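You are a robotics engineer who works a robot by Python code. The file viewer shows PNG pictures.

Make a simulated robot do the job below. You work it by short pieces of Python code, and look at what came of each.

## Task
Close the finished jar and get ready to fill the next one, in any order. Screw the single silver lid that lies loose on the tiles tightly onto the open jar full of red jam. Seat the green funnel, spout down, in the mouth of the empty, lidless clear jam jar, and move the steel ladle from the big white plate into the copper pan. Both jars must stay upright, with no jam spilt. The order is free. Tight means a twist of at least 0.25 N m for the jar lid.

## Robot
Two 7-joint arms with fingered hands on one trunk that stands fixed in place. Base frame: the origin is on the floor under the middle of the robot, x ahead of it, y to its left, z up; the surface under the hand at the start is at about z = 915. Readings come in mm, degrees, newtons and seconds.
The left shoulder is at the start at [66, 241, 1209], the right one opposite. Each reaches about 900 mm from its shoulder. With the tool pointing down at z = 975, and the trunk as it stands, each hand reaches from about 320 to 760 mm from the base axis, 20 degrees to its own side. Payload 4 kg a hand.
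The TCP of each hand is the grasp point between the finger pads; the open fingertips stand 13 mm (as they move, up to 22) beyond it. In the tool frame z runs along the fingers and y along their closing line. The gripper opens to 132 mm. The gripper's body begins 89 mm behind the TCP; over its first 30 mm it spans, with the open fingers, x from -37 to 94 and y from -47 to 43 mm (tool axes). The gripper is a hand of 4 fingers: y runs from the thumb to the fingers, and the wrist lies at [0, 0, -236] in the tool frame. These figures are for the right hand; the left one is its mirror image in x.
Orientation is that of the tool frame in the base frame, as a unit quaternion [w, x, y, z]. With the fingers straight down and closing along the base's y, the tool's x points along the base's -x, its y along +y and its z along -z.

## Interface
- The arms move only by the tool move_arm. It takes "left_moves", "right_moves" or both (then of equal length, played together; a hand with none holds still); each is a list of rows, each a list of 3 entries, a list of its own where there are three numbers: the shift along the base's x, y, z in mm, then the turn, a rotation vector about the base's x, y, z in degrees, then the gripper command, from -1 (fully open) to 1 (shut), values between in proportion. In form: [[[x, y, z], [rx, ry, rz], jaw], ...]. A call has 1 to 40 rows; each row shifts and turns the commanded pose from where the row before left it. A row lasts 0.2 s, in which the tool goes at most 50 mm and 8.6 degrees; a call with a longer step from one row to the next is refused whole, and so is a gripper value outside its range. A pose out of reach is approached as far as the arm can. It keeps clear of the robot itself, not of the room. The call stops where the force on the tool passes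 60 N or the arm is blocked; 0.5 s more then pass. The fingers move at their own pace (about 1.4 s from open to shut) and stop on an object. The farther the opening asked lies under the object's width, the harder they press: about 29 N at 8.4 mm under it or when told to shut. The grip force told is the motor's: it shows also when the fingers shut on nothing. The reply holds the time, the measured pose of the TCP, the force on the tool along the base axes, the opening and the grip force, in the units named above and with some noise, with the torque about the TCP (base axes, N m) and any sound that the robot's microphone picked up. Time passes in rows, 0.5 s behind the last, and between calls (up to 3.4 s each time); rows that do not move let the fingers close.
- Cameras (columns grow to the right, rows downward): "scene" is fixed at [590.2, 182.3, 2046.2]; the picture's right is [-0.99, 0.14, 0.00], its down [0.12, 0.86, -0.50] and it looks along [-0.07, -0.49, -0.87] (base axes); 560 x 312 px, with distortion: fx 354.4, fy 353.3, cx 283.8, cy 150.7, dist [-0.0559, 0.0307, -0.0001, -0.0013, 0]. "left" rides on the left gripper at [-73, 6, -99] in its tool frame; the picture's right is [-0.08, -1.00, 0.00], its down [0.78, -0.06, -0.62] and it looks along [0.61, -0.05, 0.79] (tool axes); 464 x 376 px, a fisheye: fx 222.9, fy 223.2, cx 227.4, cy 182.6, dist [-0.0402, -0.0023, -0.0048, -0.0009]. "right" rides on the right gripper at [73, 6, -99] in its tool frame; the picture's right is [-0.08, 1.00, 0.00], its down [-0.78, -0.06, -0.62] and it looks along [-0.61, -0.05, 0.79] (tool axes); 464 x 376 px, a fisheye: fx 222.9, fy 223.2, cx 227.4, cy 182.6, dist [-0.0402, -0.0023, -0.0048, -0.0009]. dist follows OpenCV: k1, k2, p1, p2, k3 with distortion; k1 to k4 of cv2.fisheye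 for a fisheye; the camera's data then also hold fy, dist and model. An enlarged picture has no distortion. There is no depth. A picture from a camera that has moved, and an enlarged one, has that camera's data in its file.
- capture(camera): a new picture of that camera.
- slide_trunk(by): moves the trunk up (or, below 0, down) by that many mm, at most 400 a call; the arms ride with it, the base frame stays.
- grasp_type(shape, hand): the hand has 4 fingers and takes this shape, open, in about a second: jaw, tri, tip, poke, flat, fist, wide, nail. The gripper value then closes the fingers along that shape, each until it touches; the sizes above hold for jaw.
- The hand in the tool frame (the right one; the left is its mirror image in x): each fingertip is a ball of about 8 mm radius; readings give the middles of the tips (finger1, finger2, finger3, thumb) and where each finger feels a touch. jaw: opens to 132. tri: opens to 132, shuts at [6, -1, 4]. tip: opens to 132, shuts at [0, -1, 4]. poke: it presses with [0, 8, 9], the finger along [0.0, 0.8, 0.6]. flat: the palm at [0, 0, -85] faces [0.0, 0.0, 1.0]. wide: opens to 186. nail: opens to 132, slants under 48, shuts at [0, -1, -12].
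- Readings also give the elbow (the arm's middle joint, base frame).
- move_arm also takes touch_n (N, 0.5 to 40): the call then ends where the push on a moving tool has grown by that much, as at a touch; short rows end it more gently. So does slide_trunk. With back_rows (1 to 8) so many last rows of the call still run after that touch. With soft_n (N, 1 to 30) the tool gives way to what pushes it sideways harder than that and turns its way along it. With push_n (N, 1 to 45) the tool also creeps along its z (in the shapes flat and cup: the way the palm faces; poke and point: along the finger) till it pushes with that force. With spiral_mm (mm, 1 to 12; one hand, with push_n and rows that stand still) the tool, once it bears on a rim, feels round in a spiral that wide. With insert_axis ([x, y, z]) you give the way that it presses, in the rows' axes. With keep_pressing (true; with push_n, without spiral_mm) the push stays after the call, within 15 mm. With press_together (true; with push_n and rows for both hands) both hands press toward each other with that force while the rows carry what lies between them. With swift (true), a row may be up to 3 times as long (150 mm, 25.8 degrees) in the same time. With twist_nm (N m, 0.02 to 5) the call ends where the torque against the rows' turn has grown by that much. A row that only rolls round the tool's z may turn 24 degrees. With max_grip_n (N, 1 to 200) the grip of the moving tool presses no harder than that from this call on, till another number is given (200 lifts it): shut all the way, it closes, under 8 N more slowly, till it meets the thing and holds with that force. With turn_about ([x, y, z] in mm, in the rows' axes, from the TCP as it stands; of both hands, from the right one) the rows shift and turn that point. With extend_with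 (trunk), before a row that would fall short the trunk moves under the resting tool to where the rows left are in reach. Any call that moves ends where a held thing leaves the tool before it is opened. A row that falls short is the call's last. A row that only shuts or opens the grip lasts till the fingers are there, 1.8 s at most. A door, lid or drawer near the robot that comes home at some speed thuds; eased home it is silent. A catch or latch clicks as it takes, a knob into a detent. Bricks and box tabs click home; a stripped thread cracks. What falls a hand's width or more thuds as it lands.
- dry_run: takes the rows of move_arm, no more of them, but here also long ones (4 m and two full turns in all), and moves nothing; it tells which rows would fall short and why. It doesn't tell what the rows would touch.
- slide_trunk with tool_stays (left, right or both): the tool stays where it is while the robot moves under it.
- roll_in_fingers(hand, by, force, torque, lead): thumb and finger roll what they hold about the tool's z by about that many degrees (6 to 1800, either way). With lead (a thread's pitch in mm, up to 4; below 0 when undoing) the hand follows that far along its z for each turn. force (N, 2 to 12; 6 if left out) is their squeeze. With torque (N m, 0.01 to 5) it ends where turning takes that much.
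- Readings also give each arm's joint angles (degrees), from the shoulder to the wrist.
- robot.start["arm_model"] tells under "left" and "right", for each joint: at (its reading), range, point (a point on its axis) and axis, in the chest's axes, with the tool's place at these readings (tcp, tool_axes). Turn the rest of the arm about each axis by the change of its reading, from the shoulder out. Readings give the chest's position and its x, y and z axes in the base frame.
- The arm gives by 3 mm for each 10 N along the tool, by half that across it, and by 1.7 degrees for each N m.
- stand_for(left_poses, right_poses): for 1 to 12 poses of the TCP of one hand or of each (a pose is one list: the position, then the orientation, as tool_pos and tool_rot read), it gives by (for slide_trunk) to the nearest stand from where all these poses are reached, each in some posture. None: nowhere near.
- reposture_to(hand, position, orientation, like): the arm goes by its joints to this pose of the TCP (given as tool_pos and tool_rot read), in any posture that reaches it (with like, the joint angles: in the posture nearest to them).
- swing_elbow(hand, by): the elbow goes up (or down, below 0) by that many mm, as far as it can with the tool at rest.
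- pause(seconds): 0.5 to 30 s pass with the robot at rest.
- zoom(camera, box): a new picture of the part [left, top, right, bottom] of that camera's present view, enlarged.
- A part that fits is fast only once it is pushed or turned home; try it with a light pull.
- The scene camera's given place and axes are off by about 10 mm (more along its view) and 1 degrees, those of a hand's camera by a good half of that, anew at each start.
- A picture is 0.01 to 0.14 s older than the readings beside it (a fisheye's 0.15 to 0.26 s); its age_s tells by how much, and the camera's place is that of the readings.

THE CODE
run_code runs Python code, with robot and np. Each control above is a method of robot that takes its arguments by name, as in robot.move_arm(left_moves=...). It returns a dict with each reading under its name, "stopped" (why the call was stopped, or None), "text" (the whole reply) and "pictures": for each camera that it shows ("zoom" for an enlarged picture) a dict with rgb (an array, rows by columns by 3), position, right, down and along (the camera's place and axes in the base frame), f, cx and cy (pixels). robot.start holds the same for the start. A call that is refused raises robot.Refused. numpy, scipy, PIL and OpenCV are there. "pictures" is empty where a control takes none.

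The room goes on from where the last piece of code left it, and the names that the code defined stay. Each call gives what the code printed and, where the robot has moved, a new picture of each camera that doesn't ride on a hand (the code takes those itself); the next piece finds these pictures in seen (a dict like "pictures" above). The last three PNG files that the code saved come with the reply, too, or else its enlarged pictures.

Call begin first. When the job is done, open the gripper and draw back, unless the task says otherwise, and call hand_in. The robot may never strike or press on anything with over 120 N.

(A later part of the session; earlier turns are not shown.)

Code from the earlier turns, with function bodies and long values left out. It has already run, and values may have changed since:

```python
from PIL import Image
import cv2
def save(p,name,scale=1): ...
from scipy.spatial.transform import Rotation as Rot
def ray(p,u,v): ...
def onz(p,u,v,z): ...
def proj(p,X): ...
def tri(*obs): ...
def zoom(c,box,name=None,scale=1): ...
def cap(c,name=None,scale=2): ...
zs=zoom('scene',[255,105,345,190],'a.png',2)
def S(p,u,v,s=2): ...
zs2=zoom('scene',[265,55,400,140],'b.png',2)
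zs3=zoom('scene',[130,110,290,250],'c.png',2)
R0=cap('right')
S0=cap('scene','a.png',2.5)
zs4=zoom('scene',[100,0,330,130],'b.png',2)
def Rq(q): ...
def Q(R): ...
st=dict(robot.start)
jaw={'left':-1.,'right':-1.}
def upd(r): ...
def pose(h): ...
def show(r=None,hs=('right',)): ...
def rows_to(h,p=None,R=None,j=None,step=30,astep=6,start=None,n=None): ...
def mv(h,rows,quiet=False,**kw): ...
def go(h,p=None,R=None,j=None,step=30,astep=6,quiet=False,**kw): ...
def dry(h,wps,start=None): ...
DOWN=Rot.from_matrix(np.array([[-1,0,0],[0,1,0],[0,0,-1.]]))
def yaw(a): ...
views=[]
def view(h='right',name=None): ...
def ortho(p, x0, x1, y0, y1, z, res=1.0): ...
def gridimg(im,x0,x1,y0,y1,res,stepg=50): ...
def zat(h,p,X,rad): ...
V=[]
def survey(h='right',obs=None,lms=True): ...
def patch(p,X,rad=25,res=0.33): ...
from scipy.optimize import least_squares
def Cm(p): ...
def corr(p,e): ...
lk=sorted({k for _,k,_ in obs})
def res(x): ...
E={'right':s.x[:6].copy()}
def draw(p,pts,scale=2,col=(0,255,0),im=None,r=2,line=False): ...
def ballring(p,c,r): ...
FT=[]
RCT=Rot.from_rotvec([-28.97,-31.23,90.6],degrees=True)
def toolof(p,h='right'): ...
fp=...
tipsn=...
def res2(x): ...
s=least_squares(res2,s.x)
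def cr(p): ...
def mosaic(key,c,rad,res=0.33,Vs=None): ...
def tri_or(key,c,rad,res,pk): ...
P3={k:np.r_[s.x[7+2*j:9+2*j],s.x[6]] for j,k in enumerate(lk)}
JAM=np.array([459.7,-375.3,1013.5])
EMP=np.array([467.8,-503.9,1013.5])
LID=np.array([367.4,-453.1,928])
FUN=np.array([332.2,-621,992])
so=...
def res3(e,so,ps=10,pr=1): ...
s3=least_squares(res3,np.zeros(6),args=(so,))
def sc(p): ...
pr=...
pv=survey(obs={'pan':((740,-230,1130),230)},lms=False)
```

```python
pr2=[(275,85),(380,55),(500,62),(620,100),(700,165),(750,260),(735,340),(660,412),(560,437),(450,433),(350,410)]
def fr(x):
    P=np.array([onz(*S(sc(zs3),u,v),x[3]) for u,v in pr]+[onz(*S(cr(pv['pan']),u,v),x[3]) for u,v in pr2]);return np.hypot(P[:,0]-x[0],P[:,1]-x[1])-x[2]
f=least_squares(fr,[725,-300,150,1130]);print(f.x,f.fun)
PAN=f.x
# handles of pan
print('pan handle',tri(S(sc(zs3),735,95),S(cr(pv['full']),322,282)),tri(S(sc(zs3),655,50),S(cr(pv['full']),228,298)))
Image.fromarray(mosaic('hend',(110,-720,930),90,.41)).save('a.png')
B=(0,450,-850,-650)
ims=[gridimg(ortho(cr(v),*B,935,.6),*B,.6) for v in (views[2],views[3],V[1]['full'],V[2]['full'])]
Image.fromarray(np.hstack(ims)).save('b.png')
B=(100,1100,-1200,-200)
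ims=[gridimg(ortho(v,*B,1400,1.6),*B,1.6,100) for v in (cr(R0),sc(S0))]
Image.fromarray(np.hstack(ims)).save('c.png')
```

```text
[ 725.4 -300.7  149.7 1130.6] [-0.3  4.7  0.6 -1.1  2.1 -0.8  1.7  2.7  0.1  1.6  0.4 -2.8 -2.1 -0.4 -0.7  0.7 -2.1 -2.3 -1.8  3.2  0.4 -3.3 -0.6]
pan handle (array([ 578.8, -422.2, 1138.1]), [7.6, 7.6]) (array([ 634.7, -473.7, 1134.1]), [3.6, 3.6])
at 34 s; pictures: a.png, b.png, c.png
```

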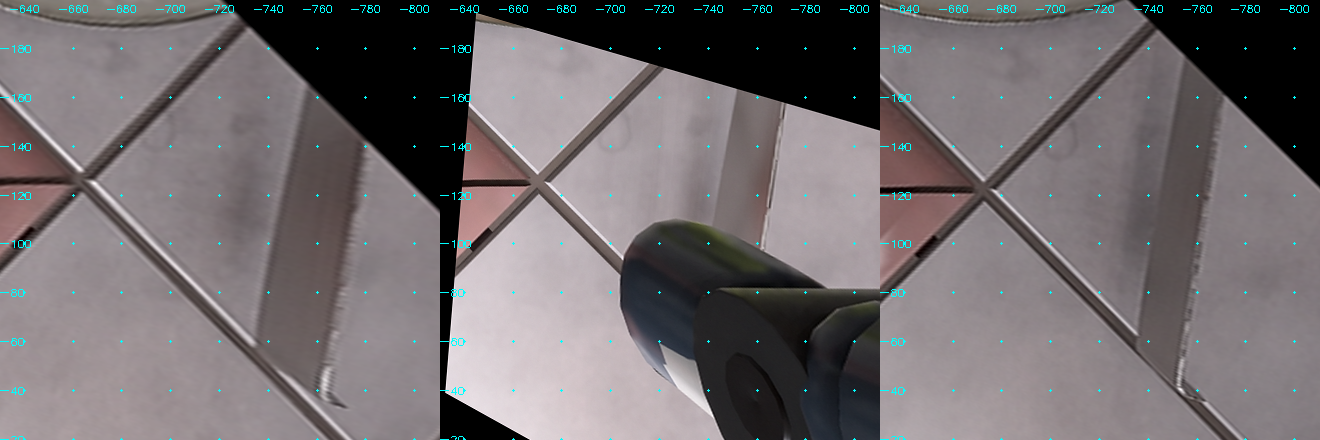

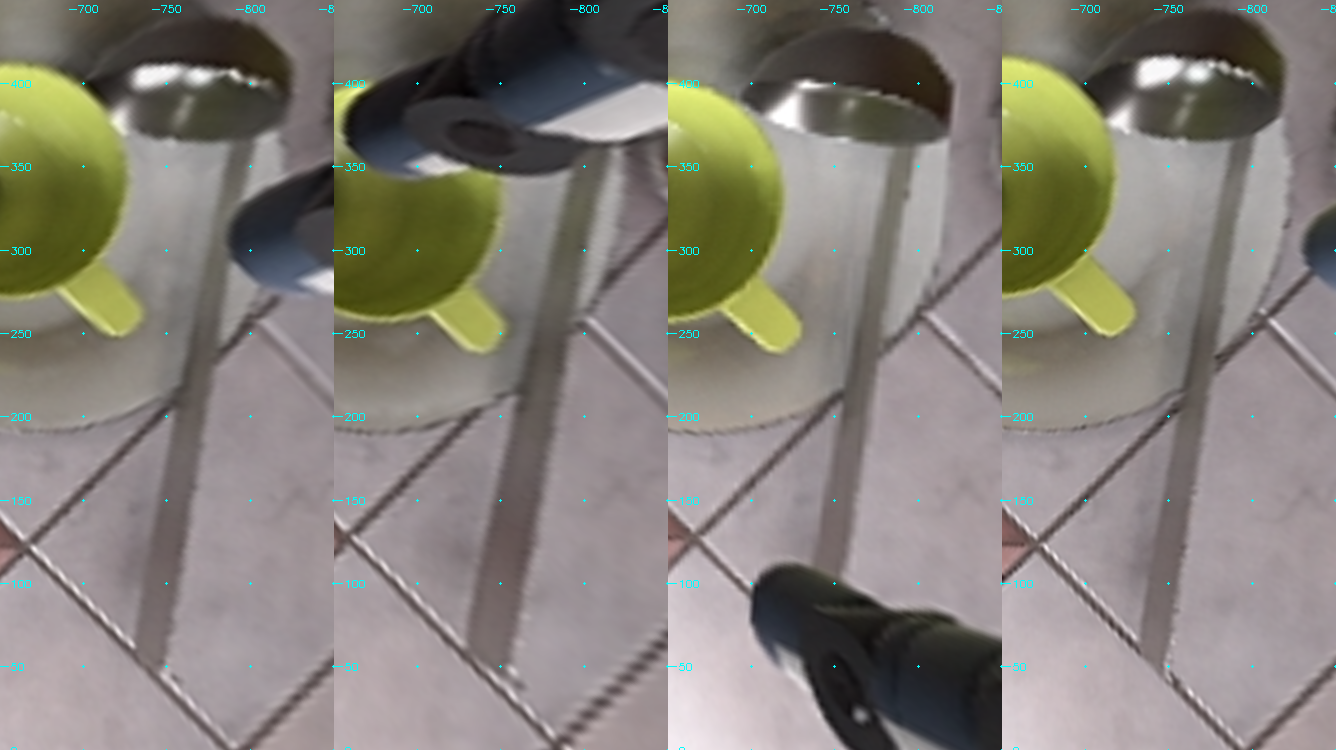

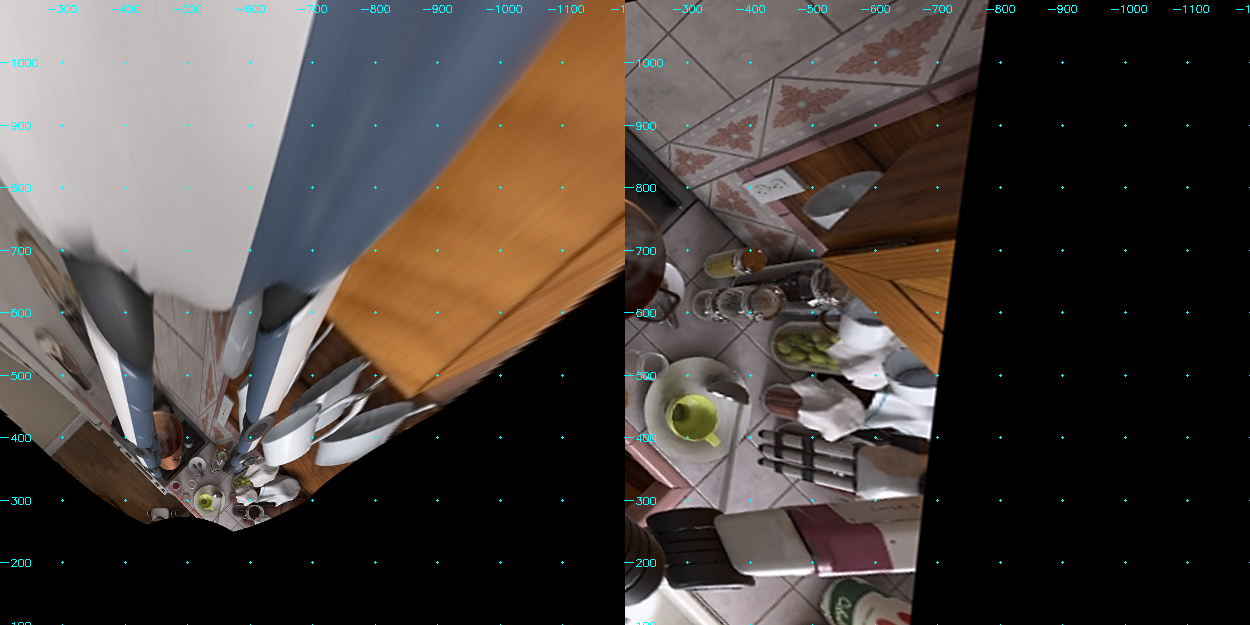

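```python
def jw(w): return float(np.clip((66-w)/65.5,-1,1))
RL=yaw(10)
PL=LID+RL.apply([0,1,0])
dry('right',[([400,-440,1150],RL),([PL[0],PL[1],1050],RL),([PL[0],PL[1],928],RL)])
go('right',[400,-440,1150],RL,jw(92))
go('right',[PL[0],PL[1],1040],RL)
d=survey(obs={'lid':(LID,60)},lms=False);save(d['full'],'a.png',2)
Image.fromarray(mosaic('lid',(370,-455,928),55,.25,[d])).save('b.png')
```

```text
3 every row is in reach
right fingertips at the last pose, as now bent (base frame): [[332.0, -382.0, 923.0], [354.0, -378.0, 923.0], [377.0, -374.0, 923.0], [380.0, -526.0, 924.0]]
right pos [ 399.7 -438.  1151.2] x [-0.985, -0.173, -0.006] z [0.006, -0.001, -1.0] F [0.6, -0.3, -0.3] T [0.0, -0.03, 0.0] w 91.1 gf 0.0 
   J [152.0, -15.9, -55.8, 110.7, -142.0, 67.1, 14.3] el [256.9, -168.6, 1486.5]
right pos [ 369.2 -452.9 1039.4] x [-0.985, -0.173, 0.004] z [-0.004, -0.002, -1.0] F [0.4, -0.2, -0.1] T [-0.01, 0.01, 0.02] w 91.5 gf 0.1 
   J [146.8, -8.2, -50.1, 121.8, -134.3, 47.9, 4.1] el [288.1, -215.8, 1471.4]
at 37 s; pictures: scene, a.png, b.png
```

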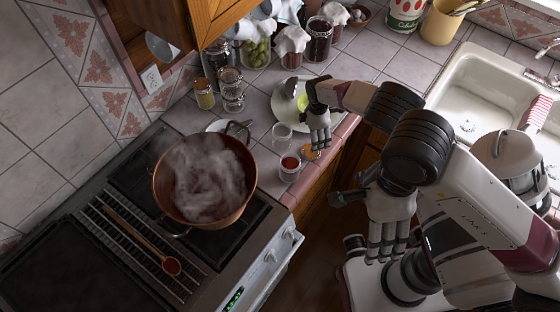

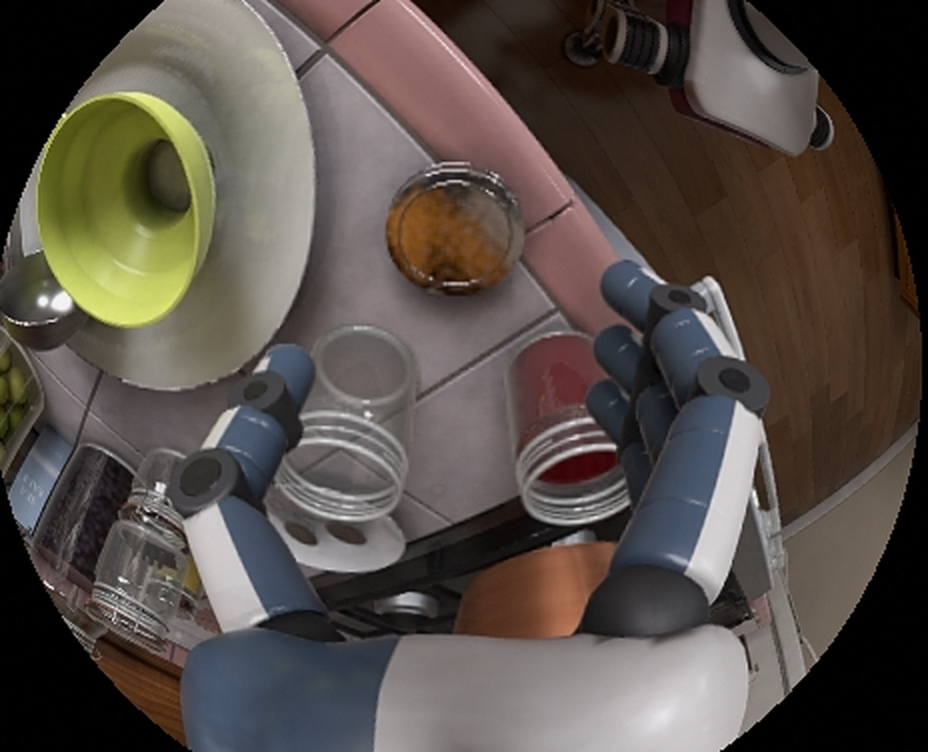

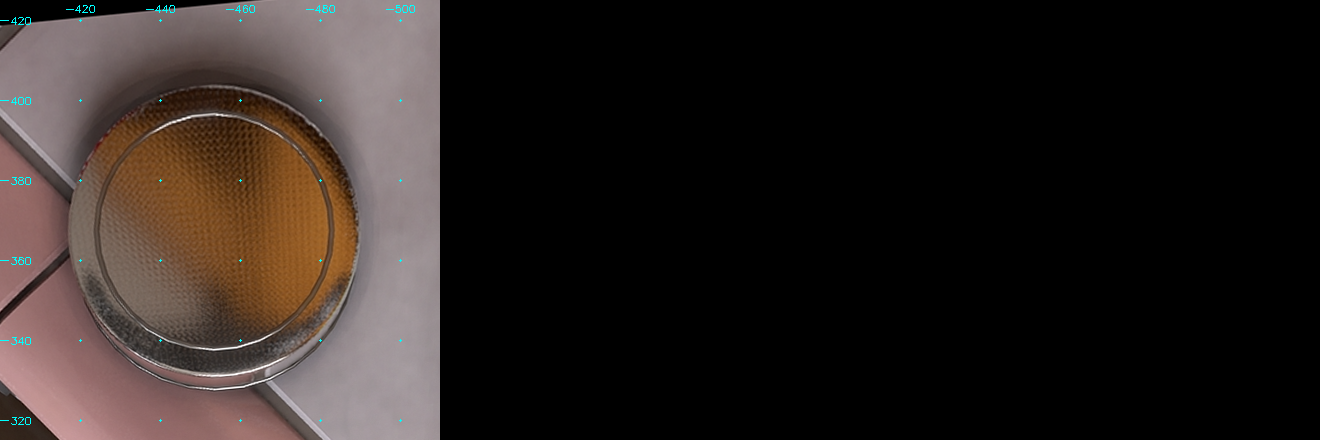

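```python
for i in range(3):
    upd(robot.pause(seconds=.5));p=cap('right');t,R=toolof(p);print(t.round(2).tolist(),(R*RL.inv()).as_rotvec(degrees=True).round(2).tolist(),st['right_tool_pos'],(pose('right')[1]*RL.inv()).as_rotvec(degrees=True).round(2).tolist())
def tp(h='right'): return toolof(cap(h),h)
def goto(h,p,R,j=None,step=30,astep=6,quiet=False,**kw):
    return mv(h,rows_to(h,p,R,j,step,astep,start=tp(h)),quiet,**kw)
goto('right',[PL[0],PL[1],945],RL,step=15)
print(tp()[0]);cap('right','a.png')
```

```text
[367.48, -453.75, 1040.02] [-0.17, 0.21, -0.02] [368.7, -453.0, 1039.3] [-0.13, 0.22, -0.02]
[367.47, -453.74, 1040.02] [-0.17, 0.21, -0.01] [368.7, -453.1, 1039.3] [-0.13, 0.22, -0.02]
[367.46, -453.74, 1039.91] [-0.17, 0.21, -0.01] [368.7, -453.1, 1039.3] [-0.13, 0.22, -0.02]
right pos [ 366.9 -451.2  941.6] x [-0.985, -0.173, 0.006] z [-0.006, -0.003, -1.0] F [0.2, 0.1, 0.0] T [-0.01, 0.0, 0.0] w 91.5 gf 0.0 
   J [138.9, 1.8, -40.7, 123.0, -124.3, 32.1, -3.5] el [321.6, -272.2, 1435.0]
[ 366.1 -452.3  942.3]
at 41 s; pictures: scene, a.png
```

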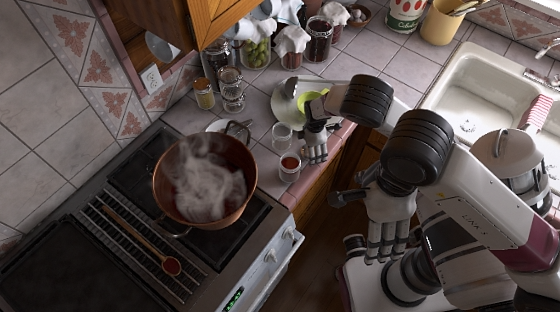

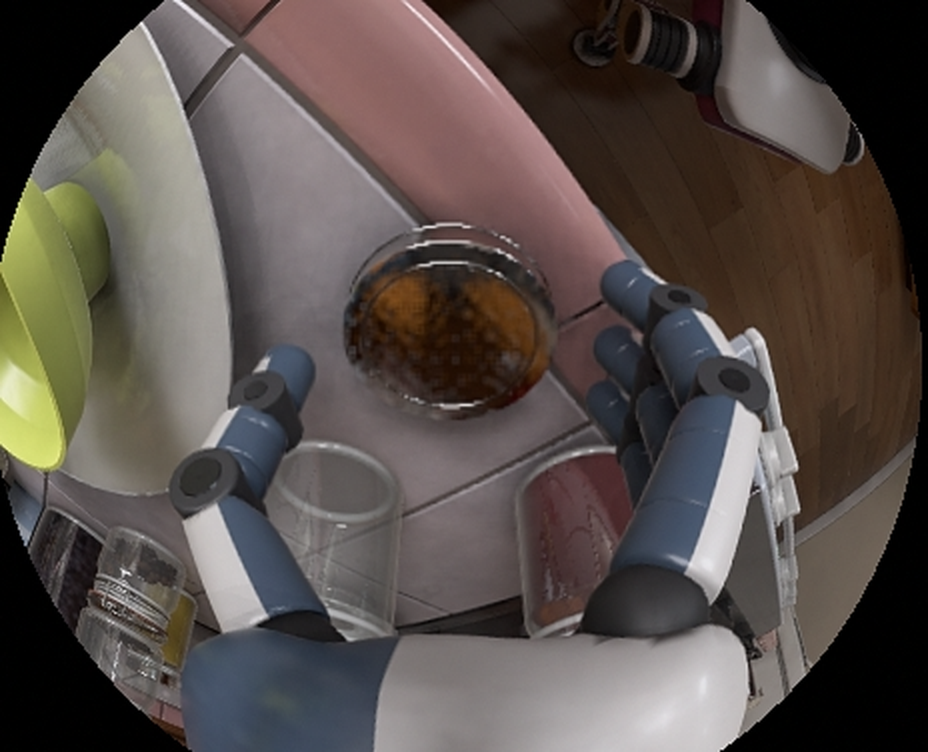

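```python
t,R=tp();rv=(RL*R.inv()).as_rotvec(degrees=True)
mv('right',[[[PL[0]-t[0],PL[1]-t[1],-4],rv.tolist(),jaw['right']]]);print(tp()[0])
r=mv('right',[[[0,0,-1.5],[0,0,0],jaw['right']]]*10,touch_n=3);print(tp()[0]);print(r['text'])
cap('right','a.png')
```

```text
right pos [ 369.3 -451.7  938.9] x [-0.985, -0.173, -0.001] z [-0.001, 0.008, -1.0] F [-0.2, -1.1, -0.2] T [0.01, -0.01, -0.03] w 91.5 gf 0.0 
   J [138.5, 2.3, -40.5, 122.5, -124.2, 32.3, -3.6] el [321.5, -274.3, 1438.2]
[ 368.2 -452.1  939.4]
right pos [ 369.6 -451.9  928.6] x [-0.985, -0.173, -0.001] z [-0.001, 0.008, -1.0] F [-0.4, 0.4, 0.3] T [-0.04, -0.01, 0.02] w 91.5 gf 0.0 
   J [137.4, 3.7, -39.4, 122.2, -123.0, 30.7, -4.8] el [326.4, -282.7, 1428.4]
STOPPED stopped in row 9 (right hand): the force on the tool changed by as much as was asked; the commanded pose now lies on the row's line, as far along as the tool got
[ 367.5 -453.3  928.3]
t: 43.5
left_tool_pos: [389.6, -10.5, 1449.4]
left_tool_rot: [0.001, -0.001, 1.0, 0.0]
left_contact_force: [-0.1, 0.5, 0.3]
left_torque: [0.01, 0.04, -0.02]
left_grip_width: 131.8
left_finger_force: 0.0
left_shape: jaw
left_fingertips: [[-22.7, 74.4, 5.0], [0.0, 73.3, 5.2], [23.2, 73.8, 4.9], [-0.2, -76.2, 4.1]]
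left_joint angles: [168.3, -9.4, 40.5, 48.2, -3.3, -114.2, 130.0]
left_elbow: [175.6, 167.8, 1528.3]
right_tool_pos: [369.6, -451.9, 928.6]
right_tool_rot: [0.0, -0.087, 0.996, 0.004]
right_contact_force: [-0.4, 0.4, 0.3]
right_torque: [-0.04, -0.01, 0.02]
right_grip_width: 91.5
right_finger_force: 0.0
right_shape: jaw
right_fingertips: [[22.7, 54.3, 4.8], [-0.3, 54.0, 6.4], [-23.1, 53.3, 6.2], [0.6, -54.6, 3.5]]
right_joint angles: [137.4, 3.7, -39.4, 122.2, -123.0, 30.7, -4.8]
right_elbow: [326.4, -282.7, 1428.4]
right joints allow a turn about the tool's z of: [190.0, -200.0]
trunk travel left (down, up): [-223.0, 128.0]
chest position: [45.7, 0.0, 1211.0]
chest axes: [[0.9981, 0.0, -0.061], [0.0, 1.0, 0.0], [0.061, 0.0, 0.9981]]
stopped in row 9 (right hand): the force on the tool changed by as much as was asked; the commanded pose now lies on the row's line, as far along as the tool got
at 44 s; pictures: scene, a.png
```

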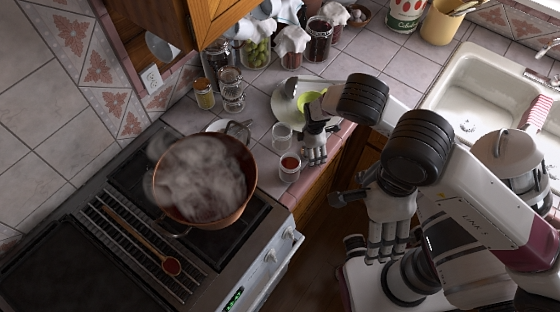

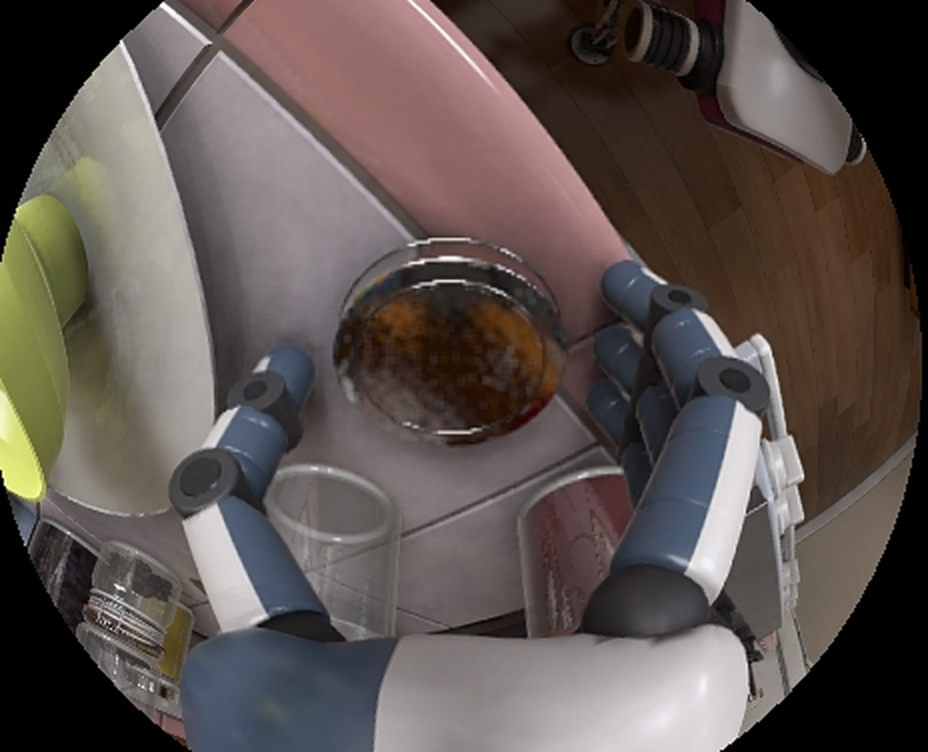

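```python
def intool(p,h='right'):
    t,R=toolof(p,h);q=corr(p,E[h]);M=DOWN*R.inv()  # pseudo-world in which the tool points down at origin
    q=dict(q);q['position']=M.apply(q['position']-t)
    for k in('right','down','along'): q[k]=M.apply(q[k])
    return q
def lidview(name,z=0,rad=55):
    p=zoom('right',[150,105,305,240]);q=intool(p);b=(-rad,rad,-rad,rad)
    im=gridimg(ortho(q,*b,z,.2),*b,.2,10)
    cv2.circle(im,(int(rad/.2),int(rad/.2)),int(36.2/.2),(0,255,0),1)
    Image.fromarray(np.hstack([im,cv2.resize(p['rgb'].astype(np.uint8),im.shape[:2])])).save(name);return p
lidview('a.png',-0.5)
mv('right',[[[0,0,0.6],[0,0,0],jaw['right']]],quiet=True)
r=mv('right',[[[0,0,0],[0,0,0],jw(78)]]*2,quiet=True)
r=mv('right',[[[0,0,0],[0,0,0],jw(40)]]*4,max_grip_n=20);print(r['text'])
lidview('b.png',-1)
```

```text
right pos [ 369.6 -451.6  929.1] x [-0.985, -0.173, -0.001] z [-0.001, 0.008, -1.0] F [-0.1, 0.1, -0.1] T [0.02, 0.01, -0.05] w 62.8 gf 20.4 
   J [137.5, 3.6, -39.5, 122.3, -122.9, 30.7, -4.8] el [328.9, -283.2, 1430.6]
t: 46.7
left_tool_pos: [389.7, -10.5, 1449.4]
left_tool_rot: [0.001, -0.001, 1.0, 0.0]
left_contact_force: [-0.3, 0.3, 0.1]
left_mean force: [0.08, -0.02, 0.31]
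left_torque: [0.0, 0.02, -0.01]
left_grip_width: 131.8
left_finger_force: 0.1
left_shape: jaw
left_fingertips: [[-22.7, 74.4, 5.0], [0.0, 73.3, 5.2], [23.2, 73.8, 4.9], [-0.2, -76.2, 4.1]]
left_joint angles: [168.3, -9.4, 40.5, 48.2, -3.3, -114.2, 130.0]
left_elbow: [175.6, 167.8, 1528.3]
right_tool_pos: [369.6, -451.6, 929.1]
right_tool_rot: [0.0, -0.087, 0.996, 0.004]
right_contact_force: [-0.1, 0.1, -0.1]
right_mean force: [0.11, -0.01, 0.02]
right_torque: [0.02, 0.01, -0.05]
right_grip_width: 62.8
right_finger_force: 20.4
right_shape: jaw
right_fingertips: [[23.2, 37.6, 5.9], [0.2, 43.0, 4.9], [-23.6, 36.2, 5.0], [0.0, -42.3, 3.4]]
right_touch: [[19.4, 31.7, 3.2], [-0.6, 38.2, 5.7], [-19.1, 31.5, 5.6], [1.8, -35.1, 4.7]]
right_joint angles: [137.5, 3.6, -39.5, 122.3, -122.9, 30.7, -4.8]
right_elbow: [328.9, -283.2, 1430.6]
right joints allow a turn about the tool's z of: [190.0, -200.0]
trunk travel left (down, up): [-223.0, 128.0]
chest position: [45.8, 0.0, 1211.0]
chest axes: [[0.9981, 0.0, -0.0611], [0.0, 1.0, 0.0], [0.0611, 0.0, 0.9981]]
at 47 s; pictures: scene, a.png, b.png
```

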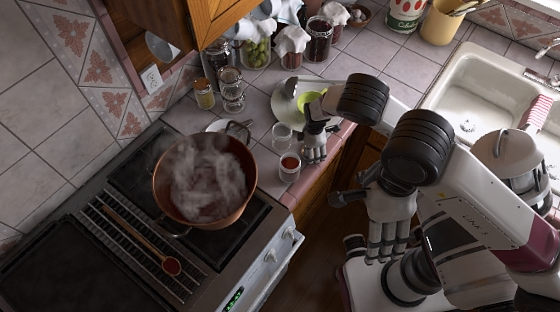

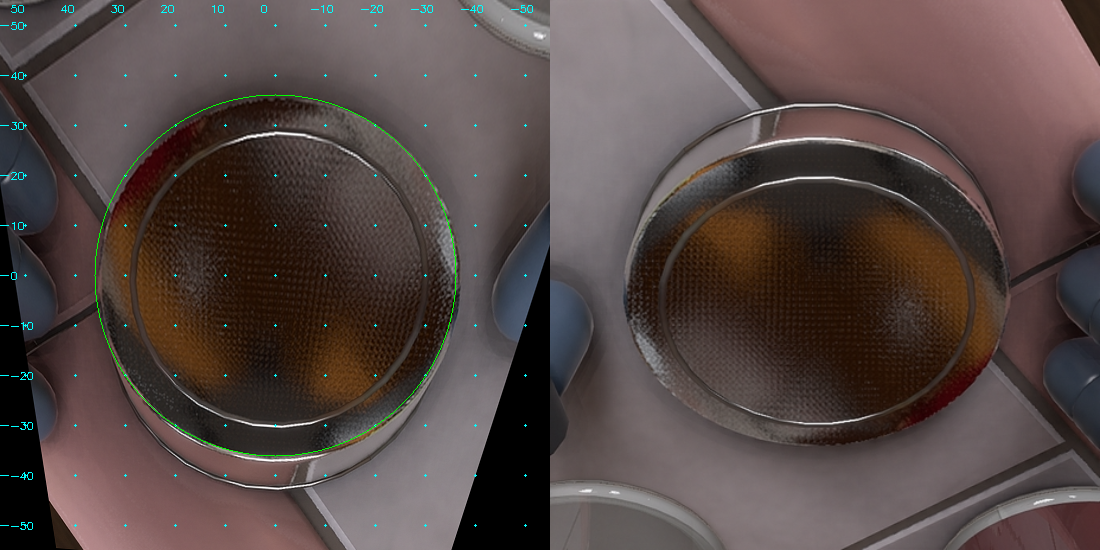

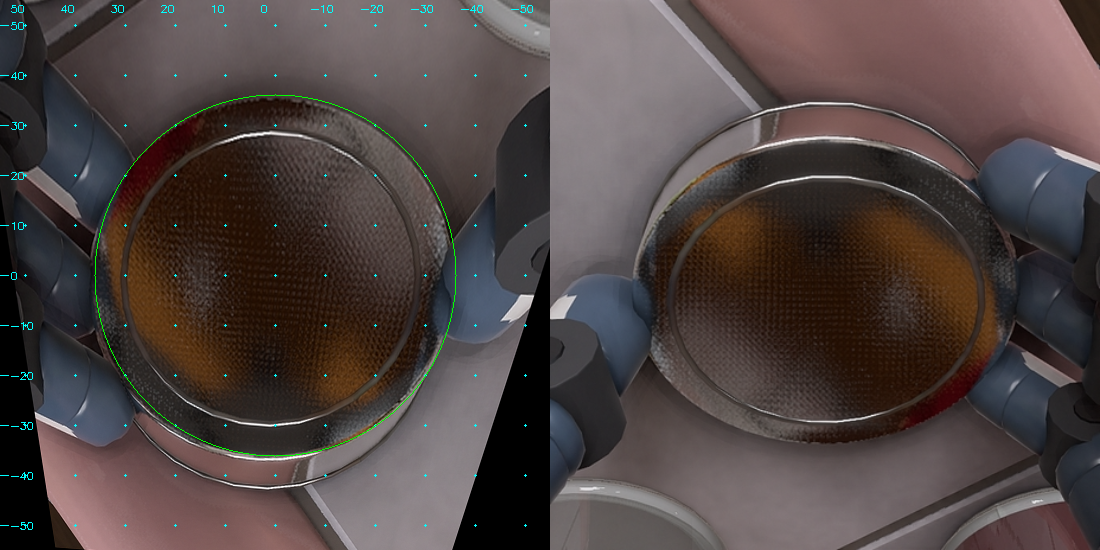

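```python
mv('right',[[[0,0,5],[0,0,0],jaw['right']]]*3+[[[0,0,20],[0,0,0],jaw['right']]]*8)
print(st.get('right_touch'))
lidview('a.png',1)
def Rzx(z,x):
    z=np.array(z,float);z/=np.linalg.norm(z);x=np.array(x,float);x-=z*(x@z);x/=np.linalg.norm(x);return Rot.from_matrix(np.stack([x,np.cross(z,x),z],1))
AM=robot.start['arm_model']
def fk(h,J,chest=None):
    m=AM[h];pts=[np.array(p,float) for p in m['point']]+[np.array(m['tcp'],float)];ax=[np.array(a,float)/np.linalg.norm(a) for a in m['axis']];T=np.array(m['tool_axes'],float).T
    for i in range(7):
        Rr=Rot.from_rotvec(ax[i]*np.radians(J[i]-m['at'][i])).as_matrix()
        for k in range(i+1,8): pts[k]=pts[i]+Rr@(pts[k]-pts[i])
        for k in range(i+1,7): ax[k]=Rr@ax[k]
        T=Rr@T
    C=np.array(st['chest axes']).T;c=np.array(st['chest position']) if chest is None else chest
    return np.array(pts)@C.T+c,Rot.from_matrix(C@T)
print(fk('right',st['right_joint angles'])[0])
def ik(h,p,R,J0,w=0.02,chest=None):
    rg=np.array(AM[h]['range']);J0=np.clip(np.array(J0,float),rg[:,0]+1,rg[:,1]-1)
    def f(J):
        P,T=fk(h,J,chest);return np.r_[P[-1]-p,(T*R.inv()).as_rotvec(degrees=True)*3,w*(J-J0)]
    s=least_squares(f,J0,bounds=(rg[:,0],rg[:,1]));return s.x,np.linalg.norm(s.fun[:6])
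def RLH(az=-45,tilt=0):
    a,b=np.radians([az,tilt]);return Rzx([np.cos(a)*np.cos(b),np.sin(a)*np.cos(b),-np.sin(b)],[0,0,-1])
rng=np.random.default_rng(0);rg=np.array(AM['left']['range'])
for i in range(14):
    J,e=ik('left',np.array([460,-375,957]),RLH(),rng.uniform(rg[:,0],rg[:,1]))
    if e<2: print(J,round(e,1),fk('left',J)[0][3])
```

```text
right pos [ 368.3 -451.  1103.5] x [-0.985, -0.173, -0.001] z [-0.001, 0.006, -1.0] F [-1.4, 0.7, -0.4] T [-0.01, -0.03, -0.02] w 62.7 gf 19.9 
   J [150.4, -12.8, -55.5, 118.4, -139.2, 58.6, 7.3] el [264.8, -187.2, 1486.7]
[[19.8, 31.6, 4.0], [-0.7, 37.6, 5.6], [-19.1, 31.6, 5.3], [1.0, -34.8, 4.3]]
[[  65.4 -170.5 1212.3]
 [  65.4 -241.5 1212.3]
 [ 120.1 -218.7 1296.4]
 [ 265.3 -190.  1488.1]
 [ 313.5 -278.  1454.4]
 [ 367.8 -453.  1341.1]
 [ 367.8 -452.7 1286.1]
 [ 367.8 -451.6 1104.7]]
[ 70.3 -23.   63.6  73.9 -28.7  62.3  24.1] 0.0 [ 340.8   81.8 1079.9]
[ 53.7 -18.   81.1  73.9 -41.8  52.    7. ] 0.0 [ 306.1  106.3 1005.7]
[ 20.  -23.  116.4  73.9 -58.2  24.5 -28.8] 0.0 [165.4  81.8 923.5]
[ 41.  -17.5  94.3  73.9 -49.8  42.7  -5.4] 0.0 [261.2 108.7 961.6]
[  68.6  -22.2   65.4   73.9  149.7  -61.3 -157.8] 0.0 [ 338.8   85.6 1071.5]
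[ 62.8 -20.1  71.5  73.9 -35.   58.   16.2] 0.0 [ 329.2   95.9 1044.8]
[ 38.4 -17.8  97.1  73.9 128.7 -40.5 172. ] 0.1 [250.3 107.5 954. ]
at 49 s; pictures: scene, a.png
```

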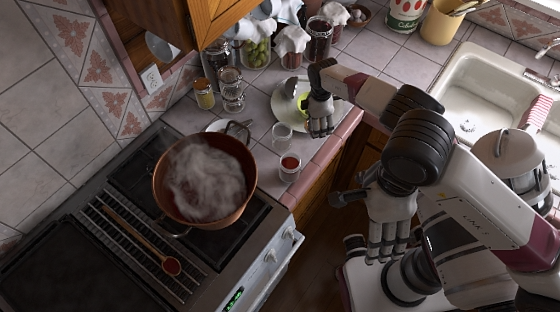

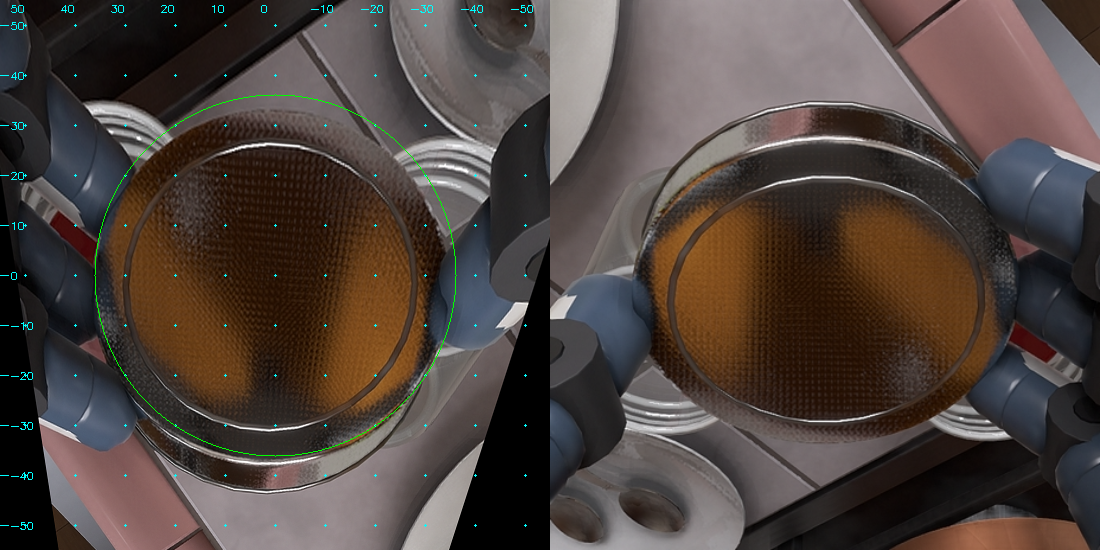

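```python
J0=np.array(st['left_joint angles'])
for P,R in (([440,-200,1130],RLH(-45,0)),([450,-150,1150],RLH(-40,10)),([400,-280,1060],RLH(-45,0))):
    J,e=ik('left',np.array(P),R,[60,-10,70,90,-40,40,10]);print(J,e)
    for a in np.linspace(0,1,7):
        pts,T=fk('left',J0+(J-J0)*a);print('  ',pts[3],pts[5],pts[-1])
print(robot.stand_for(left_poses=[[460,-375,957]+Q(RLH())],right_poses=[[460,-375,1015]+Q(yaw(0))])['text'])
```

```text
[ 76.8   8.3  86.3 126.3 -15.4  72.8  -5.1] 0.013179154981326971
   [ 175.4  165.9 1530.1] [ 388.6  -10.7 1687.1] [ 389.1  -10.6 1450.8]
   [ 254.2  180.4 1494.1] [ 484.6  -34.5 1539.3] [ 476.8 -100.8 1312.6]
   [ 321.2  195.3 1438.5] [ 509.3  -56.6 1388.9] [ 493.4 -192.3 1196.2]
   [ 371.7  210.8 1367.2] [ 477.6  -71.3 1264.8] [ 468.3 -265.6 1130.7]
   [ 401.9  226.9 1285.1] [ 413.   -73.9 1181.9] [ 438.9 -299.8 1117.5]
   [ 409.6  243.5 1197.9] [ 339.3  -61.5 1140.3] [ 430.5 -279.2 1130. ]
   [ 394.4  260.7 1111.9] [ 272.9  -32.9 1130.1] [ 440. -200. 1130.]
[ 86.6  13.   90.7 133.3   5.4  81.   -5.7] 0.01711569195052871
   [ 175.4  165.9 1530.1] [ 388.6  -10.7 1687.1] [ 389.1  -10.6 1450.8]
   [ 246.2  184.7 1500.2] [ 473.7  -32.4 1549.3] [ 462.4 -112.8 1327.4]
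   [ 308.2  204.1 1454. ] [ 492.   -52.5 1413.6] [ 473.1 -208.5 1237.1]
   [ 357.5  224.2 1394.3] [ 459.7  -63.7 1305.1] [ 458.2 -271.7 1193. ]
   [ 391.1  245.  1324.5] [ 399.5  -60.4 1235.1] [ 447.4 -285.2 1180.4]
   [ 407.   266.4 1248.9] [ 332.5  -39.3 1200.9] [ 448.7 -243.1 1172.6]
   [ 404.3  288.3 1172.1] [ 271.7   -0.4 1191.1] [ 450. -150. 1150.]
[ 63.9  -5.3  81.5 112.  -27.5  73.   -6.4] 0.009953328663671617
   [ 175.4  165.9 1530.1] [ 388.6  -10.7 1687.1] [ 389.1  -10.6 1450.8]
   [ 263.6  167.2 1484.4] [ 495.2  -47.2 1524.9] [ 491.6 -105.  1295.8]
   [ 334.5  168.9 1415.1] [ 523.   -80.3 1354.5] [ 512.2 -203.7 1153.3]
   [ 382.1  170.9 1328.4] [ 484.7 -106.1 1209.8] [ 475.3 -291.4 1063.4]
   [ 402.7  173.2 1231.6] [ 405.4 -121.6 1111.6] [ 424.4 -345.5 1038.6]
   [ 394.3  176.  1133. ] [ 313.6 -124.2 1064.8] [ 397.8 -344.7 1054. ]
   [ 357.9  179.2 1041. ] [ 232.9 -112.9 1060.1] [ 400. -280. 1060.]
by: None
at 49 s; pictures: scene
```

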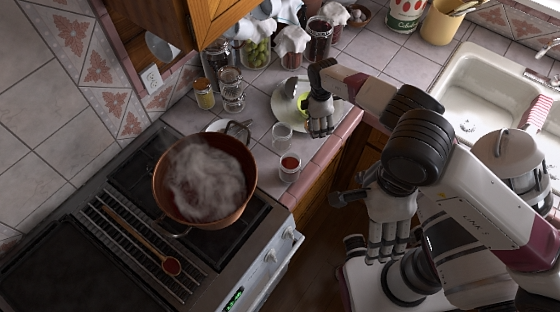

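```python
for az,ti in ((-45,0),(-45,10),(-45,20),(-35,0),(-55,0),(-35,10)):
    print(az,ti,robot.stand_for(left_poses=[[460,-375,957]+Q(RLH(az,ti))])['text'])
print(robot.stand_for(right_poses=[[460,-375,1015]+Q(yaw(0))])['text'])
print(robot.stand_for(left_poses=[[440,-200,1130]+Q(RLH())])['text'])
print(robot.stand_for(left_poses=[[450,-150,1180]+Q(RLH(-40,10))])['text'])
```

```text
-45 0 by: None
-45 10 by: None
-45 20 by: None
-35 0 by: None
-55 0 by: 0.0
-35 10 by: None
by: 0.0
by: 0.0
by: 0.0
at 49 s; pictures: scene
```

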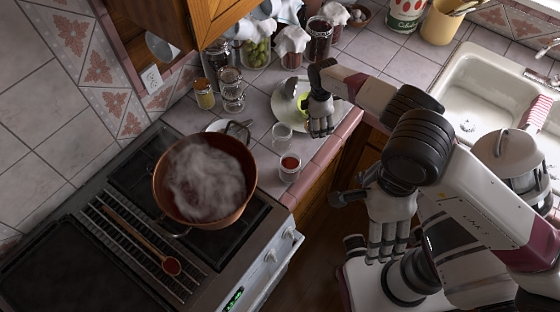

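```python
for az in (-55,-60,-65,-70):
    R=RLH(az);z=R.apply([0,0,1]);P=np.array([460,-375,958.])
    J,e=ik('left',P,R,[55,-10,80,70,-40,40,10])
    print(az,J,robot.stand_for(left_poses=[list(P)+Q(R),list(P-z*110)+Q(R)])['text'],robot.stand_for(left_poses=[list(P)+Q(R)],right_poses=[[460,-375,1015]+Q(yaw(0))])['text'])
P=[430,-130,1150];R=RLH(-60)
J,e=ik('left',np.array(P),R,[60,-10,70,90,-40,40,10]);print(J,e)
for a in np.linspace(0,1,7):
    pts,T=fk('left',J0+(J-J0)*a);print('  ',pts[3],pts[5],pts[-1])
```

```text
-55 [ 56.7 -13.4  81.6  76.3 -43.3  40.   10.6] by: 0.0 by: 0.0
-60 [ 57.8 -11.6  82.1  76.3 -45.7  33.5  13.8] by: -100.0 by: -100.0
-65 [ 58.  -10.1  83.7  75.5 -49.9  25.9  17.5] by: -100.0 by: -100.0
-70 [ 55.3  -8.9  89.   73.9 -56.3  15.9  19.3] by: -100.0 by: -100.0
[ 89.6  29.5  80.4 136.2 -15.7  47.7   7.5] 0.013347188787206426
   [ 175.4  165.9 1530.1] [ 388.6  -10.7 1687.1] [ 389.1  -10.6 1450.8]
   [ 245.4  201.7 1503.4] [ 482.5   -3.4 1558.6] [ 468.9  -64.3 1330.6]
   [ 306.4  238.2 1458.5] [ 515.2    0.4 1424.8] [ 491.9 -122.5 1224.3]
   [ 353.   275.1 1398.9] [ 497.7    6.1 1309.5] [ 477.7 -172.1 1155.7]
   [ 381.5  312.  1329.6] [ 447.6   18.6 1225.4] [ 452.2 -197.8 1130.5]
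   [ 389.7  348.4 1256.5] [ 381.7   41.1 1174. ] [ 434.8 -186.  1136.2]
   [ 377.7  383.9 1186.1] [ 311.8   74.6 1150.1] [ 430. -130. 1150.]
at 49 s; pictures: scene
```

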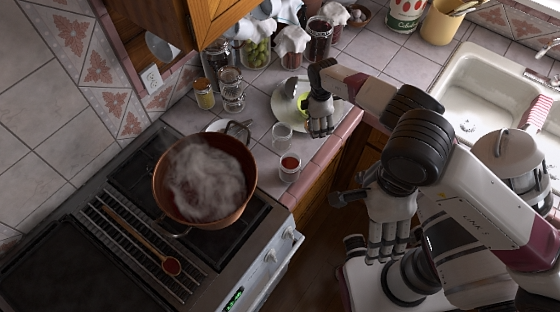

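```python
goto('right',[350,-490,1160],RL,quiet=True)
mv('left',[[[0,0,0],[0,0,0],jw(104)]]*2,quiet=True)
P=[410,-150,1220];R=RLH(-55)
J,e=ik('left',np.array(P),R,[70,0,80,110,-30,40,10]);print(J,e)
r=upd(robot.reposture_to(hand='left',position=P,orientation=Q(R),like=J.tolist()));show(r,('left','right'))
cap('left','a.png')
PJ=np.array([460,-375,958.]);z=R.apply([0,0,1])
dry('left',[(PJ-z*110+[0,0,120],R),(PJ-z*110,R),(PJ,R)])
```

```text
[ 96.   21.3  90.2 139.4   1.8  63.1   1.2] 0.013715734577330522
left pos [ 409.5 -148.5 1220.6] x [-0.003, 0.0, -1.0] z [0.573, -0.819, -0.002] F [0.5, -0.1, 0.8] T [-0.03, 0.03, 0.0] w 103.6 gf 0.1 
   J [105.6, 20.7, 82.0, 139.3, -0.7, 62.8, 12.4] el [388.0, 330.9, 1277.4]
right pos [ 349.8 -490.6 1162.5] x [-0.985, -0.171, -0.002] z [0.002, -0.002, -1.0] F [0.6, 0.2, 0.2] T [0.01, -0.01, 0.0] w 62.7 gf 19.7 
   J [151.8, -11.0, -64.2, 111.8, -144.0, 67.2, 4.9] el [257.5, -204.1, 1499.7]
3 every row is in reach
left fingertips at the last pose, as now bent (base frame): [[512.0, -346.0, 981.0], [513.0, -346.0, 958.0], [513.0, -346.0, 935.0], [412.0, -415.0, 957.0]]
at 56 s; pictures: scene, a.png
```

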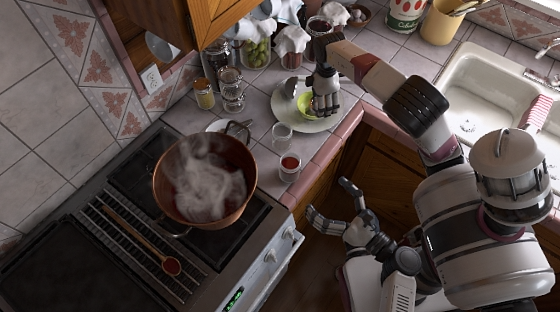

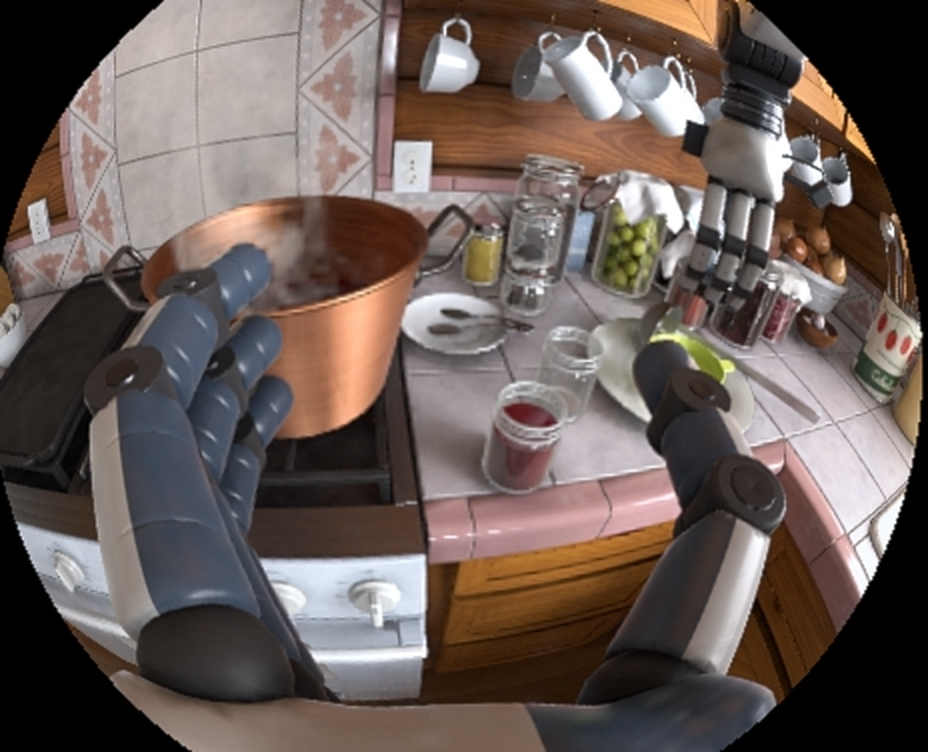

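```python
RLJ=RLH(-55);zL=RLJ.apply([0,0,1])
LA=cap('left');LAz=zoom('left',[190,85,330,260],'b.png',2)
go('left',PJ-zL*110+[0,0,120],RLJ)
LB=cap('left')
go('left',PJ-zL*110,RLJ,step=20)
LC=cap('left','a.png')
LCz=zoom('left',[150,30,310,190],'c.png',2)
```

```text
left pos [ 396.5 -286.3 1078.3] x [0.006, -0.003, -1.0] z [0.575, -0.818, 0.006] F [0.0, 0.0, -0.5] T [0.01, 0.0, -0.01] w 103.6 gf 0.0 
   J [86.9, -5.6, 70.4, 114.3, -20.3, 68.8, 15.4] el [401.0, 179.7, 1160.9]
left pos [ 398.2 -285.4  955.8] x [-0.001, 0.005, -1.0] z [0.573, -0.819, -0.004] F [0.3, -0.9, -0.2] T [-0.02, 0.02, 0.03] w 103.6 gf 0.0 
   J [75.2, -7.3, 58.9, 102.3, -35.6, 66.7, 24.1] el [380.0, 170.3, 1090.4]
at 60 s; pictures: scene, b.png, a.png, c.png
```

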